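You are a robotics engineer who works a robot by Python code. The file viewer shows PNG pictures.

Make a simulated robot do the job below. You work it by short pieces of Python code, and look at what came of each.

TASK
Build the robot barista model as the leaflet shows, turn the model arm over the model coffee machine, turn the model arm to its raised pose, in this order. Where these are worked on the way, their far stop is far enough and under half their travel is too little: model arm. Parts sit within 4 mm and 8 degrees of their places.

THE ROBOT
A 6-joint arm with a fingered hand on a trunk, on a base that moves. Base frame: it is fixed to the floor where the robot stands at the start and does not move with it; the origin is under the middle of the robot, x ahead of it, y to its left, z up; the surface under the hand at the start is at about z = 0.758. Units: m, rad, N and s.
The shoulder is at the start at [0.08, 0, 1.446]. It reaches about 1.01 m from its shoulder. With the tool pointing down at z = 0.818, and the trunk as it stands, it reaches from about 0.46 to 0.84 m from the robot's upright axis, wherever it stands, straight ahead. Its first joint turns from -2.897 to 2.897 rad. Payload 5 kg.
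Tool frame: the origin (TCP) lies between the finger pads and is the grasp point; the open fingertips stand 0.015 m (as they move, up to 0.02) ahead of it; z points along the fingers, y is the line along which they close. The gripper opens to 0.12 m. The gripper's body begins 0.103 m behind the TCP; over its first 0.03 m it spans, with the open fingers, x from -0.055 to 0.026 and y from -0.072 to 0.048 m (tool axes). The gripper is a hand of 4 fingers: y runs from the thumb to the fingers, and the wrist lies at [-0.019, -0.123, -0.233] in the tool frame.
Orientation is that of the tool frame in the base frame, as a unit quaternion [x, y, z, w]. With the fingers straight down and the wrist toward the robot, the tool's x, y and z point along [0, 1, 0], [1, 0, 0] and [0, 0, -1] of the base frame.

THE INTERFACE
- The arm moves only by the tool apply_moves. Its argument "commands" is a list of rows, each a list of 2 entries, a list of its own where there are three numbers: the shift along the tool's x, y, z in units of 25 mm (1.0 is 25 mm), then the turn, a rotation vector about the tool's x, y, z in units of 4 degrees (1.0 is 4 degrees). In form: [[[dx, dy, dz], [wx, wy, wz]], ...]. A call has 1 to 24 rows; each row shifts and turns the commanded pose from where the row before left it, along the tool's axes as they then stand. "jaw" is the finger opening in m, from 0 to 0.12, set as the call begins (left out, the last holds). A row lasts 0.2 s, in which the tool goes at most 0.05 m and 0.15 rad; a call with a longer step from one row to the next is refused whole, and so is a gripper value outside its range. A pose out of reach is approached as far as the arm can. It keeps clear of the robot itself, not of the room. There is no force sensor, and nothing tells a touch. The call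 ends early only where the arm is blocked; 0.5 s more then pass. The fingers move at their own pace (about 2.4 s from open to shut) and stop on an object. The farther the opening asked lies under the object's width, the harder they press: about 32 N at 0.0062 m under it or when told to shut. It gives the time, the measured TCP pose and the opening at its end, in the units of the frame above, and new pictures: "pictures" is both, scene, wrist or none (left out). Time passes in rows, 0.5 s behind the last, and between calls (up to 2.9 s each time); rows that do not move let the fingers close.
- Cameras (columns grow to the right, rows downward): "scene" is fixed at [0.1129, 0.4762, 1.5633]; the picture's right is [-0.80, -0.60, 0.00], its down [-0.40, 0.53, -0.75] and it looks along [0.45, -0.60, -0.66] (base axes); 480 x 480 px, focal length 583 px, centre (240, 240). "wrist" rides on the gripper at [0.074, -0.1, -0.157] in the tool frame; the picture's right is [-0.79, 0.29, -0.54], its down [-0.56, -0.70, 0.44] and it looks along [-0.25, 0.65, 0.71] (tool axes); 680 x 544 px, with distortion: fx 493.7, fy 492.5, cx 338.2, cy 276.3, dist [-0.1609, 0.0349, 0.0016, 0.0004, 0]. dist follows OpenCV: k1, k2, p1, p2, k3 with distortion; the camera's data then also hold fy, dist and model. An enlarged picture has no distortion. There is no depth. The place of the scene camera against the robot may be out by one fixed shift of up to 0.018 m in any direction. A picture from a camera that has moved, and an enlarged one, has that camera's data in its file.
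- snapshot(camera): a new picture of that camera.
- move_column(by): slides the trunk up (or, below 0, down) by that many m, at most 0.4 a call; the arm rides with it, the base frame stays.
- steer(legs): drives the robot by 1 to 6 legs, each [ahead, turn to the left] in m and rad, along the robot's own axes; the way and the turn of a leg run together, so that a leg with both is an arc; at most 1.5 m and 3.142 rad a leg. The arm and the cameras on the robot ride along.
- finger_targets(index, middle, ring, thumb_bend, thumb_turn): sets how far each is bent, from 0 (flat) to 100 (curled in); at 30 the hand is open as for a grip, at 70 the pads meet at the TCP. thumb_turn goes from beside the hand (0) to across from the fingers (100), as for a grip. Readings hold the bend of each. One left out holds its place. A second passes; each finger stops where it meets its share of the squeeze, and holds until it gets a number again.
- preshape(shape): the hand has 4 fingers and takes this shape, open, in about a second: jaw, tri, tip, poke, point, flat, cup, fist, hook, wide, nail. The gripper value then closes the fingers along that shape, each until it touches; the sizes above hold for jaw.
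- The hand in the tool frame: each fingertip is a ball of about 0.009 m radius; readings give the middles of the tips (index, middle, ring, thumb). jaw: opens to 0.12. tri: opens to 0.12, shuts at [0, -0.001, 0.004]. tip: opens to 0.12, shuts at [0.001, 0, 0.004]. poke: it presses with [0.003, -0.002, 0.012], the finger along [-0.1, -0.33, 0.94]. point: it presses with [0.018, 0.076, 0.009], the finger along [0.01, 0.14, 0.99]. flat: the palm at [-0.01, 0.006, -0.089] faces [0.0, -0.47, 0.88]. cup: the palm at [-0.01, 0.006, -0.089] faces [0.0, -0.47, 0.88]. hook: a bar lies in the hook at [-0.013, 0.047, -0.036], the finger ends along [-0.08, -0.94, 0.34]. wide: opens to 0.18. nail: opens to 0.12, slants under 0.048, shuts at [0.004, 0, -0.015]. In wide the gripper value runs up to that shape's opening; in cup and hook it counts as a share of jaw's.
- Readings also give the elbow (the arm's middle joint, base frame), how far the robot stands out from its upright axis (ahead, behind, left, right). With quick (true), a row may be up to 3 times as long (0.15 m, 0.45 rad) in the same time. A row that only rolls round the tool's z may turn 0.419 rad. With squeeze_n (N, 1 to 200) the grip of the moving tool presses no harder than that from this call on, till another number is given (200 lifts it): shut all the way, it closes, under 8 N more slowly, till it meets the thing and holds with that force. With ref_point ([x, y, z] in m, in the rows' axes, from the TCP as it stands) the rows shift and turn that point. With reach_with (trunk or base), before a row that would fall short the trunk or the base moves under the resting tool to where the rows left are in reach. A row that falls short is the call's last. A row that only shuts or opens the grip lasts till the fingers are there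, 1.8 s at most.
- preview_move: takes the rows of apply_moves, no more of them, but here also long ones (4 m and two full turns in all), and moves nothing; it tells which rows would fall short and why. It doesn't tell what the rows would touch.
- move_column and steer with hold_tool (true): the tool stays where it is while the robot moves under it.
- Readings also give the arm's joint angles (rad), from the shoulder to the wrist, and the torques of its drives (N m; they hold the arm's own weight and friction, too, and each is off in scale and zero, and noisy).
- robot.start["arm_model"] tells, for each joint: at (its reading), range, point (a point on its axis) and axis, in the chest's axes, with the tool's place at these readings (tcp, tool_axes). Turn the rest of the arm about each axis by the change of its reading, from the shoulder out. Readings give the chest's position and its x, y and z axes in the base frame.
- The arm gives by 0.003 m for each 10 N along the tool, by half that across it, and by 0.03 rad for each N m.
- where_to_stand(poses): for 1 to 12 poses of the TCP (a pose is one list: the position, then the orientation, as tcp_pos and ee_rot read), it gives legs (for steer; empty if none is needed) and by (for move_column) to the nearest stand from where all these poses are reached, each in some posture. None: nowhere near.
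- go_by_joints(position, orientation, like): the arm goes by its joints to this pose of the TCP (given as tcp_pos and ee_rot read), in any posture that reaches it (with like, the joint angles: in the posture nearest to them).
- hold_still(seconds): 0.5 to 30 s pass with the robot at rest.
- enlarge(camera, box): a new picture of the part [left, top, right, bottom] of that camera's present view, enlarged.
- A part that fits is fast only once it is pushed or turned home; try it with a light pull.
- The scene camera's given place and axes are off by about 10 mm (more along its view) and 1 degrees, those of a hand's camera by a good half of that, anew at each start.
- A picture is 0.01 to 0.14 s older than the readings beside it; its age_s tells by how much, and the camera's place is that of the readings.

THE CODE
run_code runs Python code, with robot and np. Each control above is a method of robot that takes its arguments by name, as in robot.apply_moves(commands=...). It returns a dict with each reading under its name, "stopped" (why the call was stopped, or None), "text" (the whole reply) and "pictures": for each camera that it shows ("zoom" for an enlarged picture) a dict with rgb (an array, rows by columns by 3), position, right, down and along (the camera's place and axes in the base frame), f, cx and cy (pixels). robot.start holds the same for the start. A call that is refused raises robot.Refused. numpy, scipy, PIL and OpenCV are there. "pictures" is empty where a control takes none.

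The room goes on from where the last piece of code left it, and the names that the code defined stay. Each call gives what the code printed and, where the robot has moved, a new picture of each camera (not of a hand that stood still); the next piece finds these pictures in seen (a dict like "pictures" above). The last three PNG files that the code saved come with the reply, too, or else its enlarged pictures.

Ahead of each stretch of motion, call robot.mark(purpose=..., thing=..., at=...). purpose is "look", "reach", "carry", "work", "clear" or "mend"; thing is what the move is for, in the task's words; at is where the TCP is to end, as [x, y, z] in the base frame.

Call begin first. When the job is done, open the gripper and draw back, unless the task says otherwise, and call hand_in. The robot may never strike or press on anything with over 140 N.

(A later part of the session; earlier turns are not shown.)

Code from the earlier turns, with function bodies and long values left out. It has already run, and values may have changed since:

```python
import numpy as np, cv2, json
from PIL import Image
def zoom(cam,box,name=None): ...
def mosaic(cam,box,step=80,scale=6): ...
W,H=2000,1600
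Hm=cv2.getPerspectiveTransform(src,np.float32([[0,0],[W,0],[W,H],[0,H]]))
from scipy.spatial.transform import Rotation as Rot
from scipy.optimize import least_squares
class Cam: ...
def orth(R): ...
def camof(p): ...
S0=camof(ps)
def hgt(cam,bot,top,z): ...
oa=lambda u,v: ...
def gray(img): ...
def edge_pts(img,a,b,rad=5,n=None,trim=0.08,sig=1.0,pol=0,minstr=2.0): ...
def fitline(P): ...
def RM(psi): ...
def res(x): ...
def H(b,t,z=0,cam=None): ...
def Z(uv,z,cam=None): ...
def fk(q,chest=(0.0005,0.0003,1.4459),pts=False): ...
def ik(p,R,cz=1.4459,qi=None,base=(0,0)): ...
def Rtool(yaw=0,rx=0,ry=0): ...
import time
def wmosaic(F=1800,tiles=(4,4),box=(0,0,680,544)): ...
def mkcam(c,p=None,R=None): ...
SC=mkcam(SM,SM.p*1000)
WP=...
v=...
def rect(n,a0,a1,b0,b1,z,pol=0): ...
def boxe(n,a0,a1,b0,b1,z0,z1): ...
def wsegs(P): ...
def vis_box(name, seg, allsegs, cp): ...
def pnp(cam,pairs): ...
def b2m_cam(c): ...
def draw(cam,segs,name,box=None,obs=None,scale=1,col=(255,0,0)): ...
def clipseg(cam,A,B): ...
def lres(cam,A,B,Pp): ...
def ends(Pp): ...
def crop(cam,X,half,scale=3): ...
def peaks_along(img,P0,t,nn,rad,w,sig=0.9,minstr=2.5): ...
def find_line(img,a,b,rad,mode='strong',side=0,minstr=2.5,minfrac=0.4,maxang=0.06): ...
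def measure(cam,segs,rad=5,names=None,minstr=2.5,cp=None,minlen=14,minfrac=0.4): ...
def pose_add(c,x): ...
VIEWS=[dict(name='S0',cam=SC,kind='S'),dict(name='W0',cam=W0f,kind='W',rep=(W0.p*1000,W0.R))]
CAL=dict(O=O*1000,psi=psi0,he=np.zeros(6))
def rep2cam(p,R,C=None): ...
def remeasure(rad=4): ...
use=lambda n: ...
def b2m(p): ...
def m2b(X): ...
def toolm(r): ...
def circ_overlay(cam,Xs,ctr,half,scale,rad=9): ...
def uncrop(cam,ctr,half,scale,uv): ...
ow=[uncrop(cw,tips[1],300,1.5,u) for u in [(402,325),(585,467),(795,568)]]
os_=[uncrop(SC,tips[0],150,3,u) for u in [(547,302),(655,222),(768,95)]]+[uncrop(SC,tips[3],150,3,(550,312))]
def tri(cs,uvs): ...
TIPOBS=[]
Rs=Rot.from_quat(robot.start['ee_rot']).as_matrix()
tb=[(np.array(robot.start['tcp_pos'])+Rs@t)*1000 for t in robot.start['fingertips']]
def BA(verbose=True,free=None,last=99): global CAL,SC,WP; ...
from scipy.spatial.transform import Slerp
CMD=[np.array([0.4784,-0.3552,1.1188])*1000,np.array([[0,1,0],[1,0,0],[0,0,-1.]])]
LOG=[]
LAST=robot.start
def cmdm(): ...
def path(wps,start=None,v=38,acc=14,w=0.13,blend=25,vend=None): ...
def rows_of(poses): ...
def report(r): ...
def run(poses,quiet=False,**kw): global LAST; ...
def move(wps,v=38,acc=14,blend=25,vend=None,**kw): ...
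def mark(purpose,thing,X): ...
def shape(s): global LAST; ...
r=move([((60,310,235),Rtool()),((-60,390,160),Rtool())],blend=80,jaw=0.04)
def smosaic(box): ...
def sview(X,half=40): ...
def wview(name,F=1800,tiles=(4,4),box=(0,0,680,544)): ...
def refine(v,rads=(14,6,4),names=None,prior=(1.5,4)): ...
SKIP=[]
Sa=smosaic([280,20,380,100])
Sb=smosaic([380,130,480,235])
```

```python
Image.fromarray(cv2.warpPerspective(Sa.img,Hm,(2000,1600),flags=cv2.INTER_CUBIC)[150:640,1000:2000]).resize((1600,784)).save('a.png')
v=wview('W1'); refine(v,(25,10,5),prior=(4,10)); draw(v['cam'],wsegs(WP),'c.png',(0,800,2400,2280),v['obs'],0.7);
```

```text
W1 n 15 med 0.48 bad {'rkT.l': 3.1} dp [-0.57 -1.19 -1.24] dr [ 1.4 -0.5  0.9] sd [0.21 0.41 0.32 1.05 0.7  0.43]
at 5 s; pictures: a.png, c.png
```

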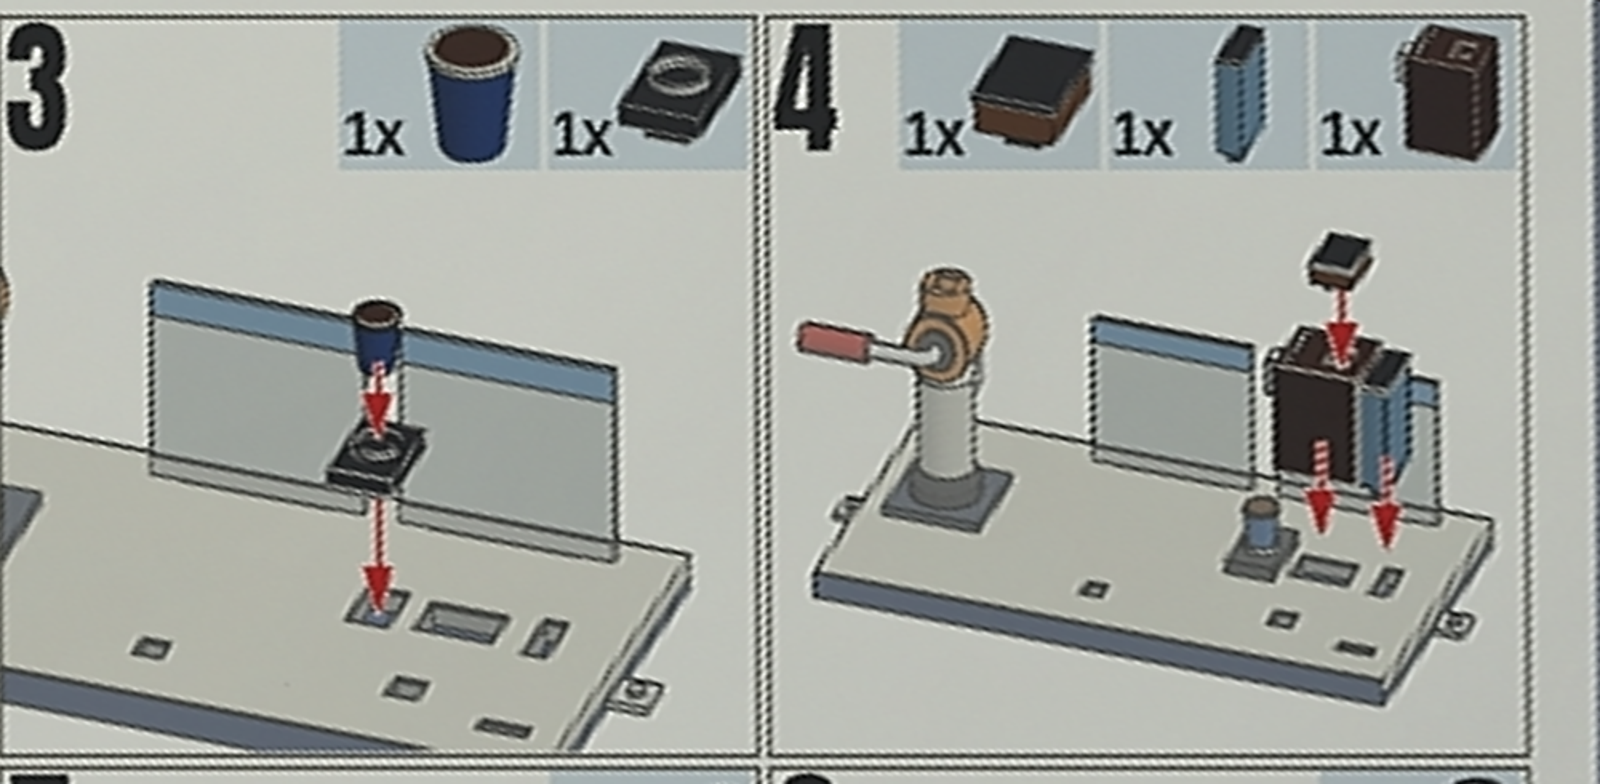

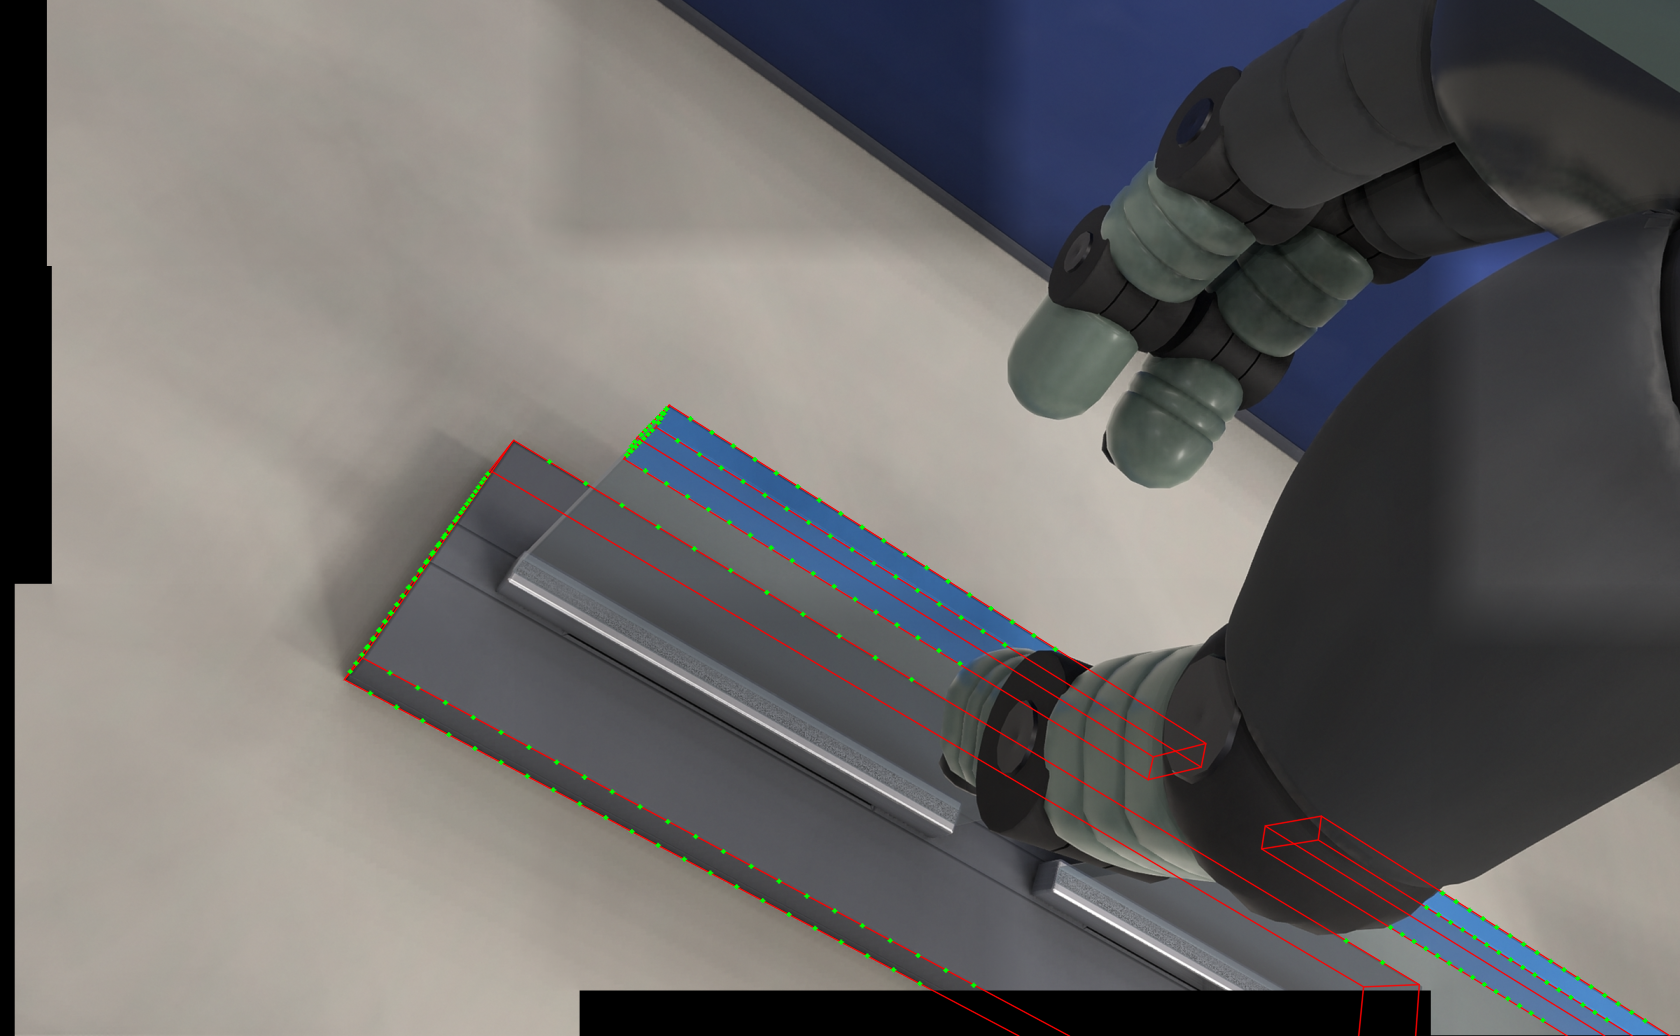

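```python
def add_tips(v,uvs):
    r=v['read']; Rb=Rot.from_quat(r['ee_rot']).as_matrix()
    for i,uv in uvs.items(): TIPOBS.append((VIEWS.index(v),(np.array(r['tcp_pos'])+Rb@r['fingertips'][i])*1000,np.array(uv,float)))
v['obs'].pop('rkT.l',None); VIEWS.append(v); add_tips(v,{0:(1060/.7,800+368/.7),1:(1158/.7,800+437/.7)})
BA(); print(cmdm()[0])
r=move([((-60,390.5,113),Rtool())],jaw=0.024)
def grip(j=0.0,**kw):
    global LAST
    r=robot.apply_moves(commands=[[[0,0,0],[0,0,0]]],jaw=j,**kw); LAST=r; LOG.append((CMD[0].copy(),CMD[1].copy(),{a:b for a,b in r.items() if a!='pictures'})); report(r); return r
r=grip(0.0)
```

```text
S0 n=63 med=0.14 bad={'s_tank.l': -1.7}
W0 n=52 med=0.09 bad={'s_slotL.f': 3.5, 's_slotR.f': 3.0} dp=[-0.2   0.14  0.4 ] dr=[-0.9  0.4  0.1]
W1 n=14 med=0.15 bad={} dp=[ 0.01 -0.17 -0.48] dr=[ 0.4 -0.4  0.3]
CAL {'O': array([471.5012,  -7.7205, 740.2188]), 'psi': np.float64(-0.2549997380237604), 'he': array([-8.4706, -3.328 ,  1.9413,  0.0933, -5.3507, -2.7227])} sd [1.38 1.68 1.09 2.25 1.19 1.12 1.87 2.26 2.19 2.33]
tips [[-0.0, 0.6], [-0.6, -0.7], [-0.7, -0.1], [0.0, 0.2], [-0.6, 0.5], [0.0, 0.3], [-0.1, -1.4], [-1.6, -0.3], [0.1, 0.1]]
[-60.3517 389.2246 159.8113]
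t=5.9 stop=None tcp=[-59.3 388.1 113.7] err=[ 0.7 -2.4  0.7] rerr=[ 4. -1. -2.] open=23.5 chest=1.4459 q=[0.054, 0.963, 0.0, 0.243, -0.223, -0.579, 0.349]
   tips [[11.0, 17.8, 4.1], [-10.9, 19.5, 4.1], [-33.5, -7.8, -65.8], [0.8, -17.9, 1.5]] tq [0.16, 30.04, -0.64, 9.32, -0.43, 1.17, 0.1]
t=7.6 stop=None tcp=[-58.9 388.8 113.1] err=[ 1.1 -1.7  0.1] rerr=[ 1. -6. -4.] open=0.1 chest=1.4459 q=[0.052, 0.96, 0.0, 0.246, -0.234, -0.583, 0.36]
   tips [[17.7, 5.2, 3.6], [-8.2, 5.8, 2.8], [-33.4, -9.5, -71.6], [1.6, -10.9, 3.0]] tq [-2.11, 30.43, -0.51, 9.69, -0.07, 1.46, 0.04]
at 8 s; pictures: scene, wrist
```

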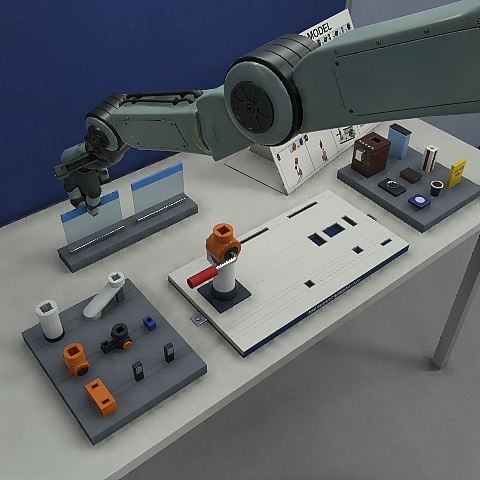

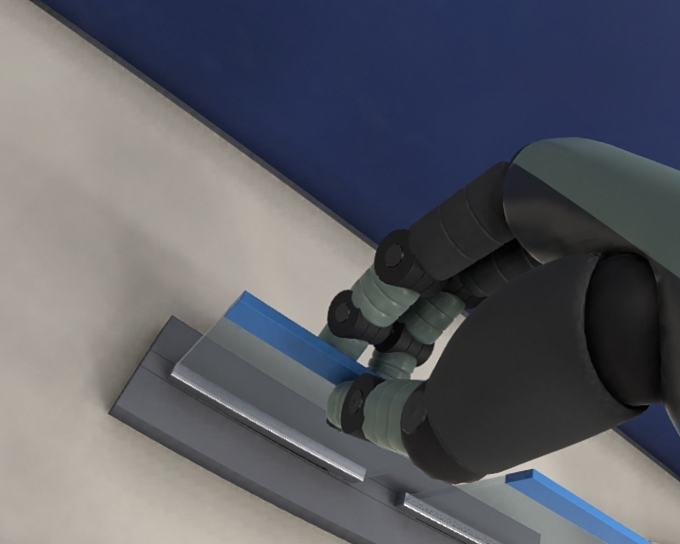

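```python
# primitives: ('box',name,a0,a1,b0,b1,z0,z1[,edges regex]) ; ('cyl',name,c0,r0,c1,r1[,regex])
import re
def feats(prims,cp):
    F={}
    for pr in prims:
        f={}
        if pr[0]=='box':
            for n,(A,B) in boxe(pr[1],*pr[2:8]).items(): f[n]=A+np.linspace(0,1,21)[:,None]*(B-A)
            rx=pr[8] if len(pr)>8 else ''
        elif pr[0]=='line':
            A,B=np.array(pr[2],float),np.array(pr[3],float); f[pr[1]]=A+np.linspace(0,1,21)[:,None]*(B-A); rx=''
        else:
            c0,r0,c1,r1=np.array(pr[2],float),pr[3],np.array(pr[4],float),pr[5]; rx=pr[6] if len(pr)>6 else ''
            ax=c1-c0; Lh=np.linalg.norm(ax); ax/=Lh; e1=np.cross([0,1,0] if abs(ax[1])<.9 else [0,0,1],ax); e1/=np.linalg.norm(e1); e2=np.cross(ax,e1)
            for k in range(6):
                th=np.radians(np.linspace(k*60-4,k*60+64,21)); ring=np.cos(th)[:,None]*e1+np.sin(th)[:,None]*e2
                f[f'{pr[1]}B.{k}']=c0+r0*ring; f[f'{pr[1]}T.{k}']=c1+r1*ring
            d=cp-c0; rho=np.hypot(d@e1,d@e2); ph=np.arctan2(d@e2,d@e1); cs=(r0+(r1-r0)/Lh*(d@ax))/max(rho,1e-6)
            for k,sg_ in enumerate((1,-1)):
                th=ph+sg_*np.arccos(np.clip(cs,-1,1)); e=np.cos(th)*e1+np.sin(th)*e2; A=c0+r0*e; B=c1+r1*e; f[f'{pr[1]}S.{k}']=A+np.linspace(0,1,21)[:,None]*(B-A)
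        F.update({n:x for n,x in f.items() if re.search(rx,n[len(pr[1]):])})
    return F
def inside(prims,X,m=0.15):
    ins=np.zeros(X.shape[:-1],bool)
    for pr in prims:
        if pr[0]=='box': lo=np.array(pr[2:8:2])+m; hi=np.array(pr[3:8:2])-m; ins|=((X>lo)&(X<hi)).all(-1)
        elif pr[0]=='cyl':
            c0,r0,c1,r1=np.array(pr[2],float),pr[3],np.array(pr[4],float),pr[5]; ax=c1-c0; Lh=np.linalg.norm(ax); ax/=Lh; h=(X-c0)@ax; rr=np.linalg.norm(X-c0-h[...,None]*ax,axis=-1)
            ins|=(h>m)&(h<Lh-m)&(rr<r0+(r1-r0)*h/Lh-m)
    return ins
STEPS=np.r_[np.arange(0.5,6,0.5),np.arange(6,130,1.5)]
def pmeasure(cam,prims,pose,rad,zmin=None,skip=None,minstr=2.5,occ=()):
    p,R=pose; cp=R.T@(cam.p-p); obs={}
    for n,X in feats(prims,cp).items():
        if skip and re.search(skip,n): continue
        d=cp-X; d/=np.linalg.norm(d,axis=1)[:,None]; ray=X[:,None]+STEPS[None,:,None]*d[:,None]
        vis=~inside(prims,ray).any(1); Xw=p+X@R.T
        for oprims,(op,oR) in occ: vis&=~inside(oprims,(p+ray@R.T-op)@oR).any(1)
        if zmin is not None: vis&=Xw[:,2]>zmin-0.3
        uv=cam.proj(Xw); t=np.gradient(uv,axis=0); st=np.linalg.norm(t,axis=1); Lg=st.sum()*20/21
        if Lg<12: continue
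        t/=st[:,None]; nn=np.stack([-t[:,1],t[:,0]],1); k=int(np.clip(np.ceil(5/(Lg/20)),1,6)); sk=max(1,int(3/(Lg/20)))
        idx=[i for i in range(k,21-k,sk) if vis[i]]
        if len(idx)<3: continue
        C=[(i,o,m) for i in idx for o,m in peaks_along(cam.img,uv[i],t[i],nn[i],rad,min(5,st[i]*sk/2),minstr=minstr)]
        if len(C)<3: continue
        C=np.array(C); sc=(C[:,0]-np.mean(idx))*Lg/20; ms=min(0.08+rad/200,2*rad/Lg); sl=np.arange(-ms,ms+1e-9,0.8/Lg); of=np.arange(-rad,rad,0.25)
        Dm=np.abs(C[None,None,:,1]-of[None,:,None]-sl[:,None,None]*sc); sco=(np.clip(1-(Dm/0.9)**2,0,1)*C[:,2]**0.7).sum(2)*np.exp(-0.5*(of/(0.7*rad))**2)
        i,j=np.unravel_index(sco.argmax(),sco.shape); kk=Dm[i,j]<0.8
        if kk.sum()<max(3,0.35*len(idx)): continue
        I=C[kk,0].astype(int); obs[n]=(I,uv[I]+nn[I]*C[kk,1:2],nn[I],min(1,np.sqrt(kk.sum()*sk*Lg/20/40)))
    return obs
def presid(cam,prims,pose,obs):
    p,R=pose; F=feats(prims,R.T@(cam.p-p))
    return {n:((cam.proj(p+F[n][I]@R.T)-uv)*nn).sum(1) for n,(I,uv,nn,w) in obs.items()}
def rob(rr): return np.sign(rr)*np.sqrt(2.25*np.log1p(rr**2/2.25))
def pfit(part,cams,pose,rads=(2.5,1.2,0.6),prior=(2,2,2,40,40,40),dims=(),zmin=None,skip=None,piv=None,occ=(),verbose=True,dprior=1.5,minstr=2.5):
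    # rads in mm; prior: sd of shift (mm) of the pivot and of the turn (mrad)
    p0,R0=np.array(pose[0],float),pose[1]; piv=np.zeros(3) if piv is None else np.array(piv,float); D0=dict(part['d']); x=np.zeros(6+len(dims))
    def un(x):
        D=dict(D0); D.update({k:D0[k]+x[6+i] for i,k in enumerate(dims)}); R=Rot.from_rotvec(x[3:6]/1000).as_matrix()@R0
        return D,(p0+R0@piv+x[:3]-R@piv,R)
    for rad in rads:
        D,ps=un(x); pm=[c.f/np.linalg.norm(ps[0]-c.p) for c in cams]
        OB=[pmeasure(c,part['f'](D),ps,max(2.5,rad*k),zmin,skip[i] if isinstance(skip,(list,tuple)) else skip,occ=occ,minstr=minstr) for i,(c,k) in enumerate(zip(cams,pm))]
        def f(x):
            D,ps=un(x); pr=part['f'](D); r=[x[:6]/np.array(prior),x[6:]/dprior]
            for c,o,k in zip(cams,OB,pm):
                for n,rr in presid(c,pr,ps,o).items(): r.append(rob(rr/max(0.6,k*max(0.12,rad/5)))*o[n][3]*np.sqrt(2/len(rr)))
            return np.concatenate(r)
        s=least_squares(f,x,x_scale=np.r_[1,1,1,20,20,20,np.ones(len(dims))],max_nfev=30); x=s.x
    D,ps=un(x); part['d']=D; sd=np.sqrt(np.diag(np.linalg.inv(s.jac.T@s.jac)))
    if verbose:
        for c,o,k in zip(cams,OB,pm):
            rs={n:rr.mean()/k for n,rr in presid(c,part['f'](D),ps,o).items()}
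            print('  n',len(rs),'med mm',np.round(np.median(np.abs(list(rs.values()))),2) if rs else None,'bad',{n:round(float(a),1) for n,a in rs.items() if abs(a)>0.35})
        print('  pose',ps[0].round(2),'rot deg',np.degrees(Rot.from_matrix(ps[1]).as_rotvec()).round(2),'sd',sd[:3].round(2),np.degrees(sd[3:6]/1000).round(2),{k:(round(float(D[k]),2),round(float(sd[6+i]),2)) for i,k in enumerate(dims)})
    return ps,OB
def pdraw(cam,items,ctr,half_mm,size=800,obs=None):
    k=cam.f/np.dot(np.array(ctr)-cam.p,cam.R[:,2]); half=int(half_mm*k); sc=size/(2*half); im=crop(cam,np.array(ctr,float),half,sc); uv0=cam.proj(ctr); lt=np.array([int(uv0[0]-half),int(uv0[1]-half)])
    im=cv2.resize(im,(size,size)); im=(255*(im/255.)**0.75).astype(np.uint8); q=lambda uv: np.round(((uv-lt)*sc-.5)*16).clip(-1e6,1e6).astype(np.int32)
    for j,(part,(p,R)) in enumerate(items):
        prims=part['f'](part['d']); cp=R.T@(cam.p-p)
        for n,X in feats(prims,cp).items():
            d=cp-X; d/=np.linalg.norm(d,axis=1)[:,None]; vis=~inside(prims,X[:,None]+STEPS[None,:,None]*d[:,None]).any(1); uv=q(cam.proj(p+X@R.T))
            for i in range(20):
                if vis[i] and vis[i+1]: cv2.line(im,tuple(uv[i].tolist()),tuple(uv[i+1].tolist()),[(255,0,0),(0,200,255),(255,0,255)][j%3],1,cv2.LINE_AA,4)
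    if obs:
        for n,o in obs.items():
            for uv in q(o[1]): cv2.circle(im,tuple(uv.tolist()),24,(0,255,0),-1,cv2.LINE_AA,4)
    return im
def save(name,*ims,cols=2):
    ims=list(ims)
    while len(ims)%cols and len(ims)>cols: ims.append(np.zeros_like(ims[0]))
    Image.fromarray(np.vstack([np.hstack(ims[i:i+cols]) for i in range(0,len(ims),cols)])).save(name)
def cbox(n,w,d,z0,z1,rx='',a=0,b=0): return ('box',n,a-w/2,a+w/2,b-d/2,b+d/2,z0,z1,rx)
PARTS={}
PARTS['pane']=dict(d=dict(L=119.7,t=4.7,z1=100,z0=84.1,rt=8,rh=9,pw=80,pt=4,ph=9),f=lambda D:[cbox('band',D['L'],D['t'],D['z0'],D['z1']),cbox('glass',D['L'],4,D['rh'],D['z0'],'V'),cbox('rail',D['L'],D['rt'],0,D['rh'],'B'),cbox('peg',D['pw'],D['pt'],-D['ph'],0,'B|V')])
I3=np.eye(3)
cams0=[VIEWS[0]['cam'],VIEWS[1]['cam'],VIEWS[2]['cam']]
ps,OB=pfit(PARTS['pane'],cams0,((-59.7,390,21.8),I3),rads=(1,0.6),dims=('L','t','z1','z0','rt'),prior=(.5,.5,.01,1,1,1),zmin=21.8)
ims=[pdraw(c,[(PARTS['pane'],ps)],(-70,390,70),75,obs=o) for c,o in zip(cams0,OB)]
v=wview('W2',tiles=(4,3),box=(0,200,680,544)); SKIP=['p1']; refine(v); Sv=sview((-60,390,70),45)
ps,OB=pfit(PARTS['pane'],[Sv,v['cam']],ps,zmin=21.8)
save('a.png',*ims[::2],*[pdraw(c,[(PARTS['pane'],ps)],(-70,390,70),75,obs=o) for c,o in zip([Sv,v['cam']],OB)])
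```

```text
n 10 med mm 0.09 bad {}
  n 12 med mm 0.11 bad {'bandT.l': -0.5, 'bandV.fr': -0.6}
  n 11 med mm 0.06 bad {}
  pose [-59.63 390.06  21.8 ] rot deg [-0.   -0.05 -0.01] sd [0.06 0.1  0.01] [0.05 0.03 0.04] {'L': (119.66, 0.08), 't': (4.6, 0.08), 'z1': (99.7, 0.11), 'z0': (83.93, 0.15), 'rt': (8.57, 0.24)}
W2 n 13 med 0.36 bad {'p2B.l': 2.8} dp [ 0.11 -1.52 -1.27] dr [-1.2 -0.5 -0.3] sd [0.12 0.14 0.1  0.55 0.39 0.35]
  n 6 med mm 0.09 bad {}
  n 6 med mm 0.05 bad {'bandB.l': 0.5}
  pose [-60.21 390.68  21.77] rot deg [ 0.39 -0.35 -1.7 ] sd [0.13 0.25 0.31] [0.17 0.08 0.2 ] {}
at 8 s; pictures: a.png
```

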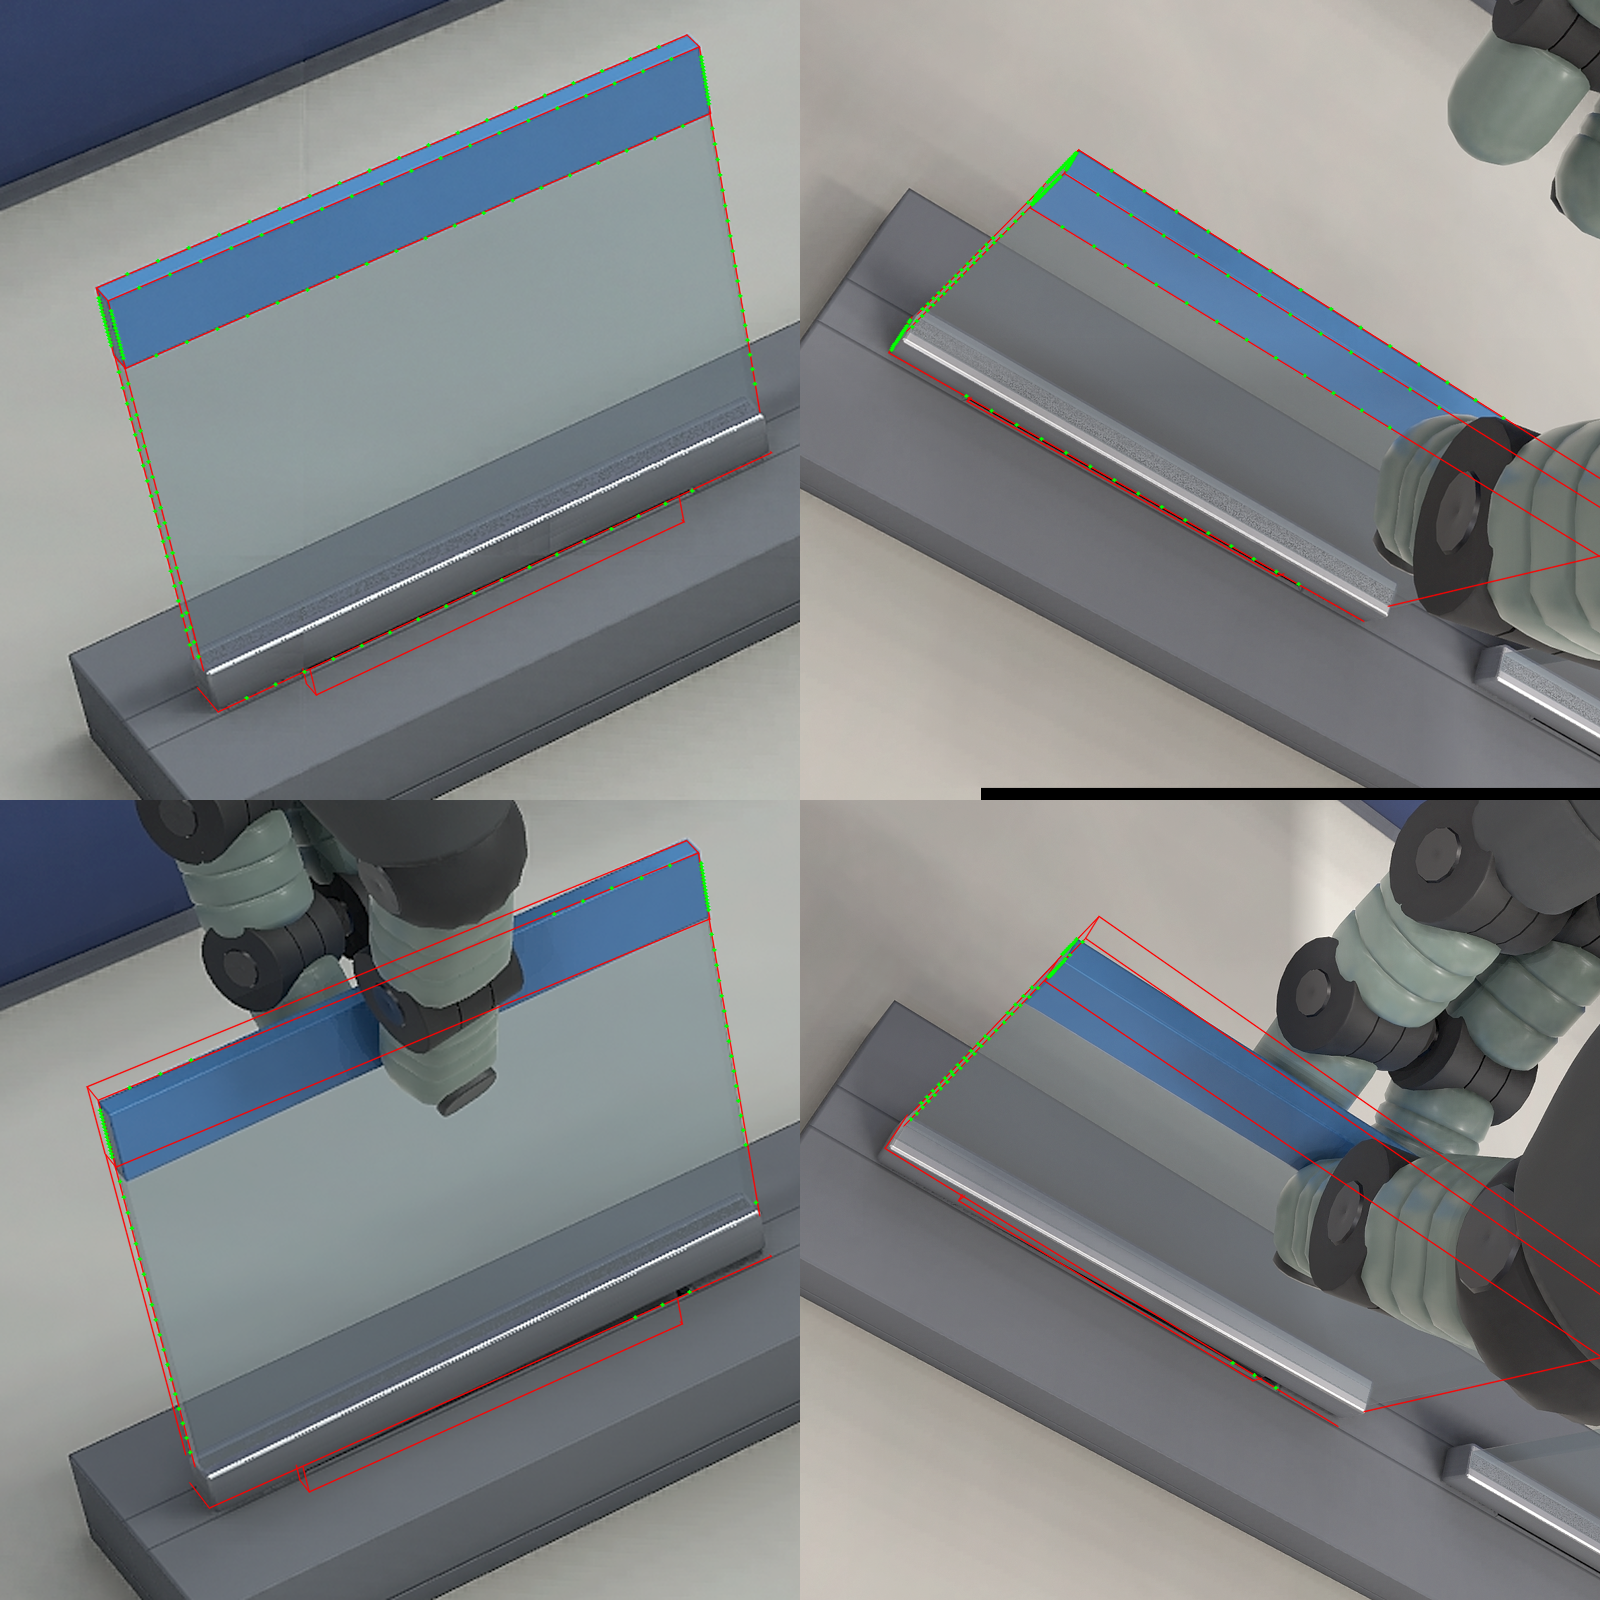

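```python
def psearch(part,cams,pose,sd=(3,3,2,50,50,50),piv=None,zmin=None,skip=None,occ=(),seed=0):
    rng=np.random.default_rng(seed); p0,R0=np.array(pose[0],float),pose[1]; piv=np.zeros(3) if piv is None else np.array(piv,float); prims=part['f'](part['d']); sd=np.array(sd,float); data=[]
    for ci,c in enumerate(cams):
        cp=R0.T@(c.p-p0); Xs=[];Ts=[];Ws=[]; k=c.f/np.linalg.norm(p0-c.p); sk=skip[ci] if isinstance(skip,(list,tuple)) else skip
        for n,X in feats(prims,cp).items():
            if sk and re.search(sk,n): continue
            d=cp-X; d/=np.linalg.norm(d,axis=1)[:,None]; ray=X[:,None]+STEPS[None,:,None]*d[:,None]; vis=~inside(prims,ray).any(1); Xw=p0+X@R0.T
            for oprims,(op,oR) in occ: vis&=~inside(oprims,(p0+ray@R0.T-op)@oR).any(1)
            if zmin is not None: vis&=Xw[:,2]>zmin-0.5
            t=np.gradient(c.proj(Xw),axis=0); st=np.linalg.norm(t,axis=1)/k; vis[[0,-1]]=False; vis[::2]&=st[::2]>1.0
            Xs.append(X[vis]); Ts.append(t[vis]); Ws.append(np.minimum(st[vis],2.5)*np.where(st[vis]>1,1,2))
        X=np.concatenate(Xs); T=np.concatenate(Ts); Wt=np.concatenate(Ws); uv=c.proj(p0+X@R0.T)
        ok=(uv[:,0]>0)&(uv[:,1]>0)&(uv[:,0]<c.img.shape[1])&(uv[:,1]<c.img.shape[0]); X,T,Wt,uv=X[ok],T[ok],Wt[ok],uv[ok]
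        if len(X)<5: continue
        lo=np.maximum(uv.min(0)-14*k,0).astype(int); hi=(uv.max(0)+14*k).astype(int); sc=min(1,4/k)
        im=cv2.resize(c.img[lo[1]:hi[1],lo[0]:hi[0]],None,fx=sc,fy=sc,interpolation=cv2.INTER_AREA).astype(np.float32); valid=cv2.erode((im.sum(2)>1).astype(np.uint8),np.ones((7,7)))
        im=cv2.GaussianBlur(255*(im/255)**0.7,(0,0),0.8); gx=cv2.Sobel(im,-1,1,0)/8; gy=cv2.Sobel(im,-1,0,1)/8
        a,b,cc=(gx*gx).mean(2),(gx*gy).mean(2),(gy*gy).mean(2); mag=np.sqrt(a+cc); ang=0.5*np.arctan2(2*b,a-cc)
        yy,xx=np.mgrid[:mag.shape[0],:mag.shape[1]].astype(np.float32); dx,dy=np.cos(ang).astype(np.float32),np.sin(ang).astype(np.float32)
        nms=(mag>=cv2.remap(mag,xx+dx,yy+dy,1))&(mag>=cv2.remap(mag,xx-dx,yy-dy,1)); Eg=np.clip(mag-1,0,None); Eg=Eg/(Eg+4)*nms*valid
        NB=12; maps={}
        base=[(Eg*np.exp(-0.5*((((ang-j*np.pi/NB+np.pi/2)%np.pi)-np.pi/2)/0.2)**2)).astype(np.float32) for j in range(NB)]
        for sg_ in (1.0,0.5,0.25): maps[sg_]=np.stack([np.minimum(cv2.GaussianBlur(m,(0,0),sg_*k*sc)*sg_*k*sc*2.5,1.0) for m in base])
        bins=np.round((np.arctan2(T[:,1],T[:,0])+np.pi/2)/np.pi*NB).astype(int)%NB
        data.append((c,X,Wt,bins,maps,lo,sc))
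    def score(xs,sg_):
        Rr=Rot.from_rotvec(xs[:,3:]/1000).as_matrix()@R0; tot=0
        for c,X,Wt,bins,maps,lo,sc in data:
            Xw=(p0+R0@piv+xs[:,:3])[:,None]+np.einsum('nij,mj->nmi',Rr,X-piv); uv=((c.proj(Xw)-lo)*sc).astype(int); m=maps[sg_]
            tot=tot+(m[bins[None],uv[...,1].clip(0,m.shape[1]-1),uv[...,0].clip(0,m.shape[2]-1)]*Wt).sum(1)/Wt.sum()
        return tot/len(data)-0.003*((xs/sd)**2).sum(1)
    xs=rng.normal(size=(5000,6))*sd*rng.uniform(0.3,1.2,(5000,1))
    for sg_,fr,keep in [(1.0,.35,150),(1.0,.25,150),(1.0,.18,100),(0.5,.15,100),(0.5,.1,80),(0.5,.07,60),(0.25,.06,40),(0.25,.04,30),(0.25,.02,20)]:
        s=score(xs,sg_); top=xs[np.argsort(-s)[:keep]]
        kids=top[rng.integers(0,keep,2000)]+rng.normal(size=(2000,6))*sd*fr*rng.uniform(0.2,1,(2000,1)); de=top[rng.integers(0,keep,1000)]+0.6*(top[rng.integers(0,keep,1000)]-top[rng.integers(0,keep,1000)])
        xs=np.vstack([top,kids,de])
    s=score(xs,0.25); x=xs[s.argmax()]; R=Rot.from_rotvec(x[3:]/1000).as_matrix()@R0
    print('  search',x.round(1),'score',s.max().round(2)); return p0+R0@piv+x[:3]-R@piv,R
def locate(part,cams,pose,sd=(3,3,2,50,50,50),piv=None,zmin=None,skip=None,dims=(),occ=(),name='a.png',half=None,ctr=None,extra=(),rads=(0.9,0.6)):
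    ps=psearch(part,cams,pose,sd,piv,zmin,skip,occ)
    ps,OB=pfit(part,cams,ps,rads=rads,prior=np.minimum(sd,(1.5,1.5,1.5,30,30,30)),piv=piv,zmin=zmin,skip=skip,dims=dims,occ=occ)
    if name: save(name,*[pdraw(c,[(part,ps)]+list(extra),ps[0]+(np.array(part.get('c',(0,0,10))) if ctr is None else ctr),half or part.get('h',50),obs=o) for c,o in zip(cams,OB)])
    return ps
PARTS['pane'].update(c=(-5,0,45),h=78)
t0=time.time(); ps=locate(PARTS['pane'],[Sv,v['cam']],((-59.7,390,21.8),I3),sd=(1.5,1.5,1,50,20,30),zmin=21.8); print(time.time()-t0)
```

```text
search [ -0.4   0.1   0.8  34.4 -11.1   9.7] score 0.36
  n 10 med mm 0.09 bad {}
  n 8 med mm 0.07 bad {}
  pose [-60.1  389.98  22.66] rot deg [ 1.95 -0.63  0.61] sd [0.08 0.13 0.22] [0.07 0.06 0.08] {}
3.3471662998199463
at 8 s; pictures: a.png
```

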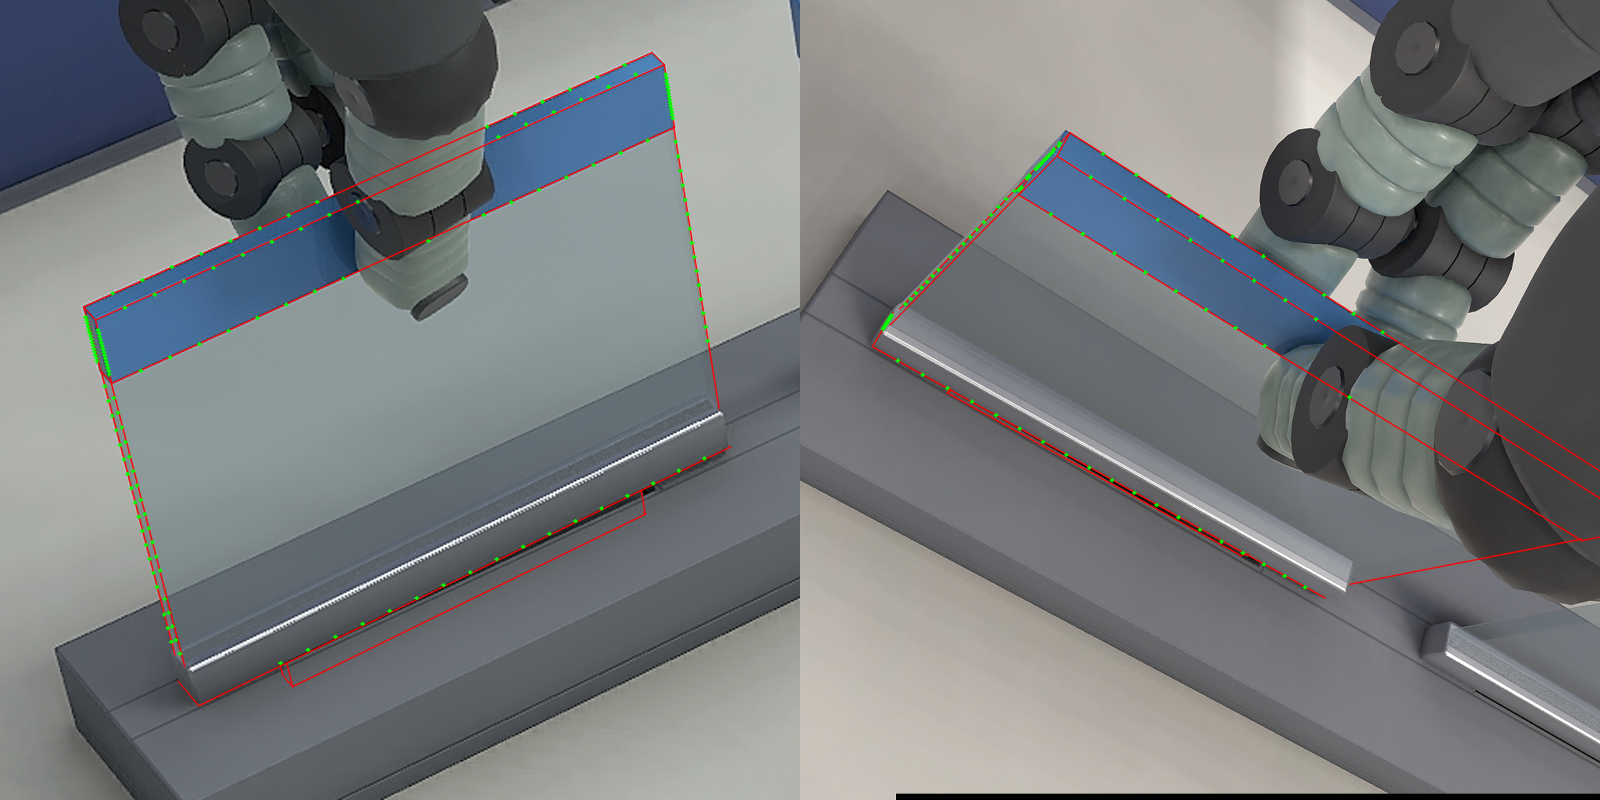

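```python
def tool_vis(v):
    # tool pose (model frame) from the wrist camera's fitted pose
    c=v['cam']; Rr=c.R@Rot.from_rotvec(CAL['he'][3:]/1000).as_matrix().T; pr=c.p-Rr@CAL['he'][:3]; Rt=Rr@RCT.T
    return pr-Rt@PCT,Rt
Rl=[];Pl=[]
for vv,rd in ((VIEWS[1],robot.start),(VIEWS[2],VIEWS[2]['read']),(v,v['read'])):
    Rb=Rot.from_quat(rd['ee_rot']).as_matrix(); Rl.append(Rb.T@vv['rep'][1]); Pl.append(Rb.T@(vv['rep'][0]-np.array(rd['tcp_pos'])*1000)); print(Pl[-1],Rot.from_matrix(Rl[-1]@Rl[0].T).as_rotvec()*1000)
RCT=orth(np.mean(Rl,0)); PCT=np.mean(Pl,0)
def rel(T,ps): return T[1].T@(ps[0]-T[0]),T[1].T@ps[1]
def comp(T,rl): return T[0]+T[1]@rl[0],T[1]@rl[1]
v['skip']=['p1']; VIEWS.append(v); INH=rel(tool_vis(v),ps); print(tool_vis(v)[0],INH[0])
mark('carry','left glass pane',(195,213.3,109))
r=move([((-60,390,146),None,20),((-35,320,150),None),((195,213.5,146),None),((195,213.5,128),None,15)],blend=30)
```

```text
[  73.6 -101.6 -156.5] [0. 0. 0.]
[  73.5944 -101.8538 -157.1429] [-2.7771  1.062   1.6803]
[  74.3321  -99.3042 -157.6919] [-0.6541  1.67    0.1294]
[-59.3483 388.6733 112.2105] [ 1.2368  1.3898 89.5465]
t=11.0 stop=None tcp=[196.3 213.8 130.3] err=[1.3 0.3 2.3] rerr=[ 0. -3. -0.] open=0.1 chest=1.4459 q=[0.511, 0.274, 0.0, 1.522, 0.166, -1.173, -0.272]
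   tips [[10.1, 7.2, 5.3], [-8.6, 6.2, 4.1], [-33.0, -4.4, -77.8], [0.9, -10.5, 3.7]] tq [-0.06, 19.98, -0.31, 10.79, 0.24, 1.34, 0.08]
at 11 s; pictures: scene, wrist
```

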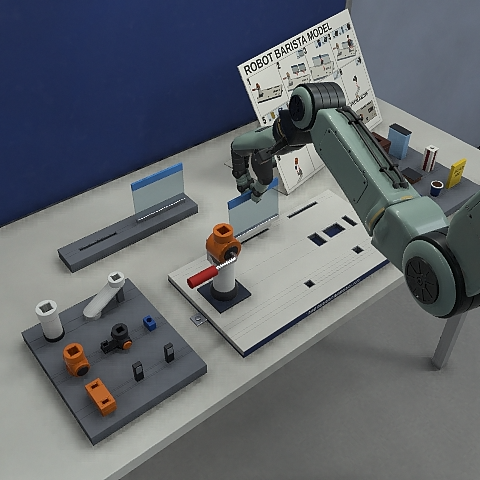

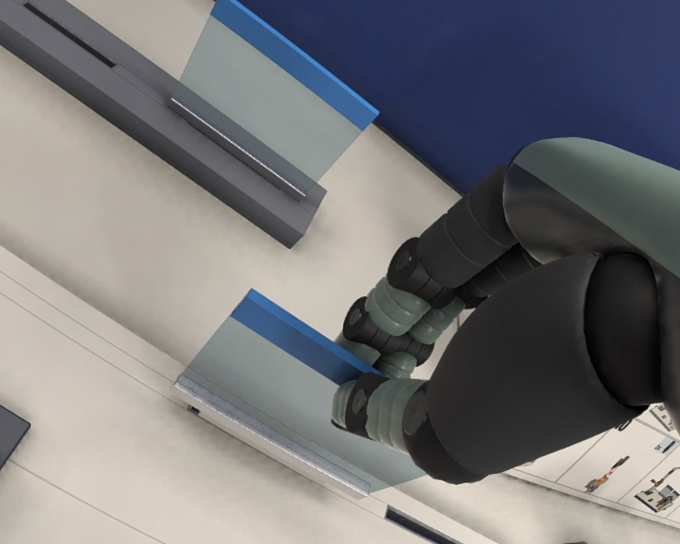

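```python
PCT=np.array([74,-100.3,-157.])
def look(name,X,half=40,box=(0,0,680,544),tiles=(4,4),add=True,skip=()):
    v=wview(name,tiles=tiles,box=box); v['skip']=list(SKIP)+list(skip); v['cmd']=(CMD[0].copy(),CMD[1].copy()); refine(v)
    if add: VIEWS.append(v)
    T=tool_vis(v); pc,Rc_=cmdm(); print('  tool vis',T[0].round(2),'vs cmd',(T[0]-pc).round(2),(Rot.from_matrix(T[1]@Rc_.T).as_rotvec()*1000).round(1))
    return v,sview(X,half),T
v,Sv,T=look('W3',(195,213,70),45)
ps=locate(PARTS['pane'],[Sv,v['cam']],comp(T,INH),sd=(2,2,2,50,40,40),piv=(0,0,87))
INH=rel(T,ps); print(INH[0])
```

```text
W3 n 17 med 0.6 bad {'s_slotL.f': 2.1, 's_slotR.f': 4.1} dp [-1.04 -0.11 -1.25] dr [-3.2  1.6 -1.4] sd [0.14 0.22 0.2  0.82 0.32 0.34]
  tool vis [194.36 212.74 128.2 ] vs cmd [-0.64 -0.76  0.2 ] [-3.6 -3.3 -0.3]
  search [  1.5   1.6  -0.9 -95.  -25.5 -35.3] score 0.28
  n 12 med mm 0.32 bad {'bandV.fl': -0.9, 'bandV.fr': -0.8, 'bandV.bl': -0.9, 'glassV.fr': -0.4, 'glassV.bl': -0.7, 'pegV.fl': -0.4}
  n 15 med mm 0.05 bad {}
  pose [197.07 207.08  38.04] rot deg [-3.7  -2.14 -1.16] sd [0.04 0.13 0.21] [0.06 0.04 0.08] {}
[-2.4169 -5.3343 90.192 ]
at 11 s; pictures: a.png
```

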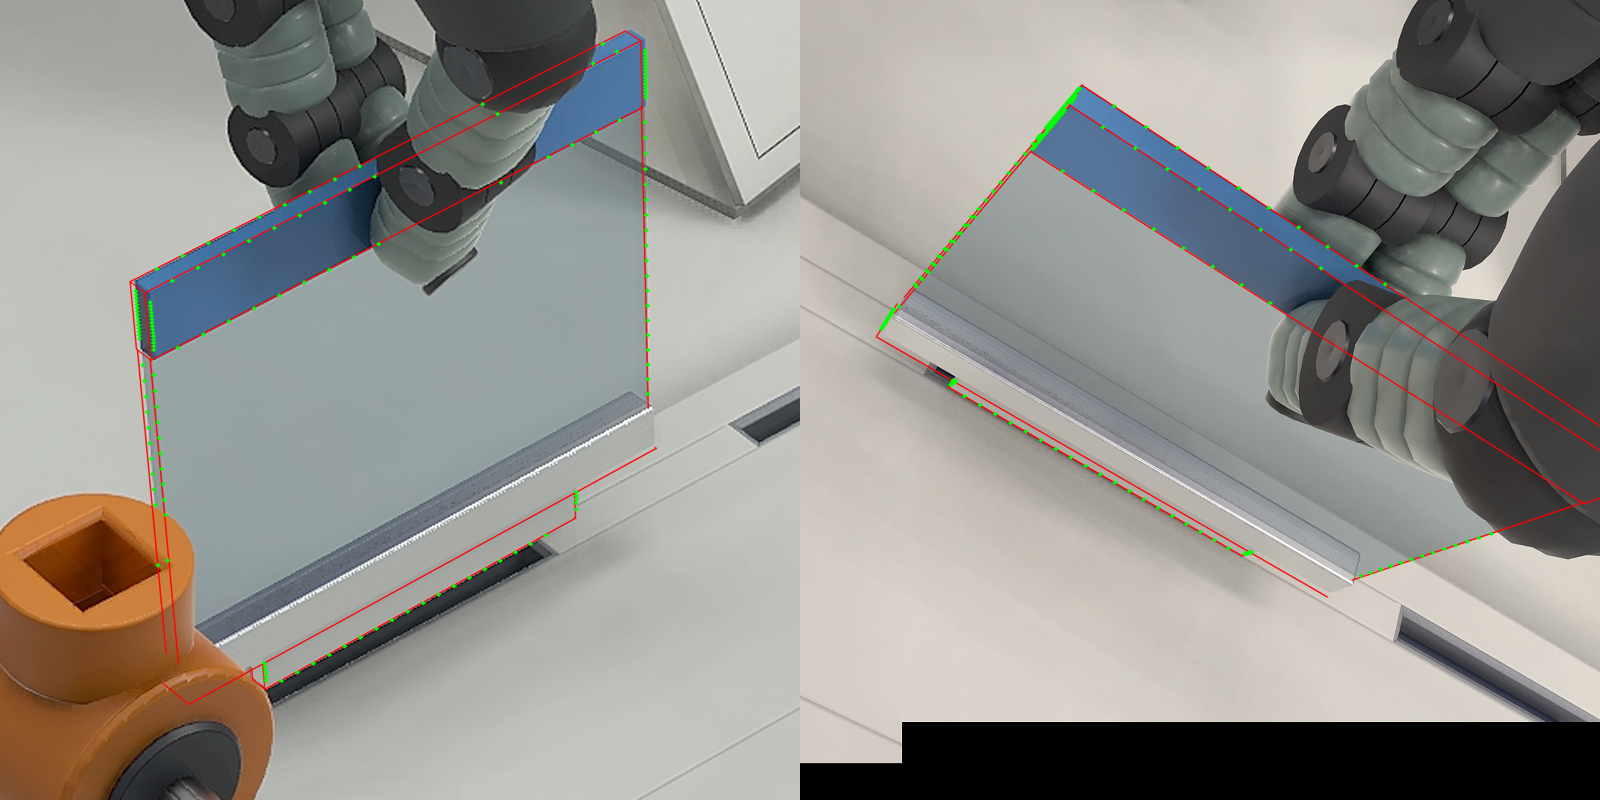

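```python
sg=wsegs(WP); o=measure(Sv,sg,4,lambda n:use(n) and not n.startswith('p1')); print({n:round(float(lres(Sv,*sg[n],Pp).mean()),2) for n,Pp in o.items()}, Sv.given)
print({n:lres(v['cam'],*sg[n],ends(Pp)).round(1).tolist() for n,Pp in v['obs'].items()})
BA()
draw(v['cam'],wsegs(WP),'b.png',(0,0,2400,2280),v['obs'],0.7);
```

```text
{'s_slotL.f': 2.12} [0.1129 0.4762 1.5633]
{'plateT.b': [-0.0, 2.7], 'rkT.f': [0.2, -1.7], 'rkT.r': [-0.2, -0.0], 'rkT.b': [-0.3, -0.5], 'rkB.f': [-1.3, -0.8], 'trT.l': [0.6, 0.7], 'trB.l': [-0.7, -0.9], 's_slotL.f': [0.8, 3.4], 's_slotR.f': [4.0, 4.1], 's_slotR.b': [0.3, 0.6], 's_slotR.l': [0.0, 0.0], 'p2T.f': [-0.1, 0.1], 'p2T.r': [0.3, 0.3], 'p2T.b': [0.8, 0.4], 'p2B.f': [1.1, 0.7], 'p2V.fl': [0.0, -0.1], 'p2V.fr': [-0.3, -0.0]}
S0 n=63 med=0.14 bad={'tlB.l': 1.6, 's_slotR.f': -2.0, 's_tank.l': -1.7}
W0 n=52 med=0.10 bad={'s_slotL.f': 2.3} dp=[-0.19  0.35  0.91] dr=[ 0.5 -0.1  0.2]
W1 n=14 med=0.17 bad={} dp=[ 0.13  0.65 -0.08] dr=[ 1.  -0.9  0.5]
W2 n=13 med=0.28 bad={'p2B.l': 2.0} dp=[ 0.33 -1.01 -0.44] dr=[ 0.  -0.4 -0. ]
W3 n=17 med=0.24 bad={} dp=[-0.53 -0.   -0.49] dr=[-1.9  1.7 -0.3]
CAL {'O': array([471.7338,  -7.9031, 740.2131]), 'psi': np.float64(-0.25531093134700183), 'he': array([-8.9161, -2.7158,  2.2582, -0.3619, -6.0755, -2.2006])} sd [1.31 1.57 1.06 1.79 1.09 0.98 1.75 1.73 1.52 1.77]
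tips [[-0.1, 0.4], [-0.7, -0.9], [-0.7, -0.3], [-0.0, 0.3], [-0.6, 0.6], [-0.0, 0.5], [-0.1, -1.3], [-1.7, -0.2], [0.1, 0.3]]
at 11 s; pictures: b.png
```

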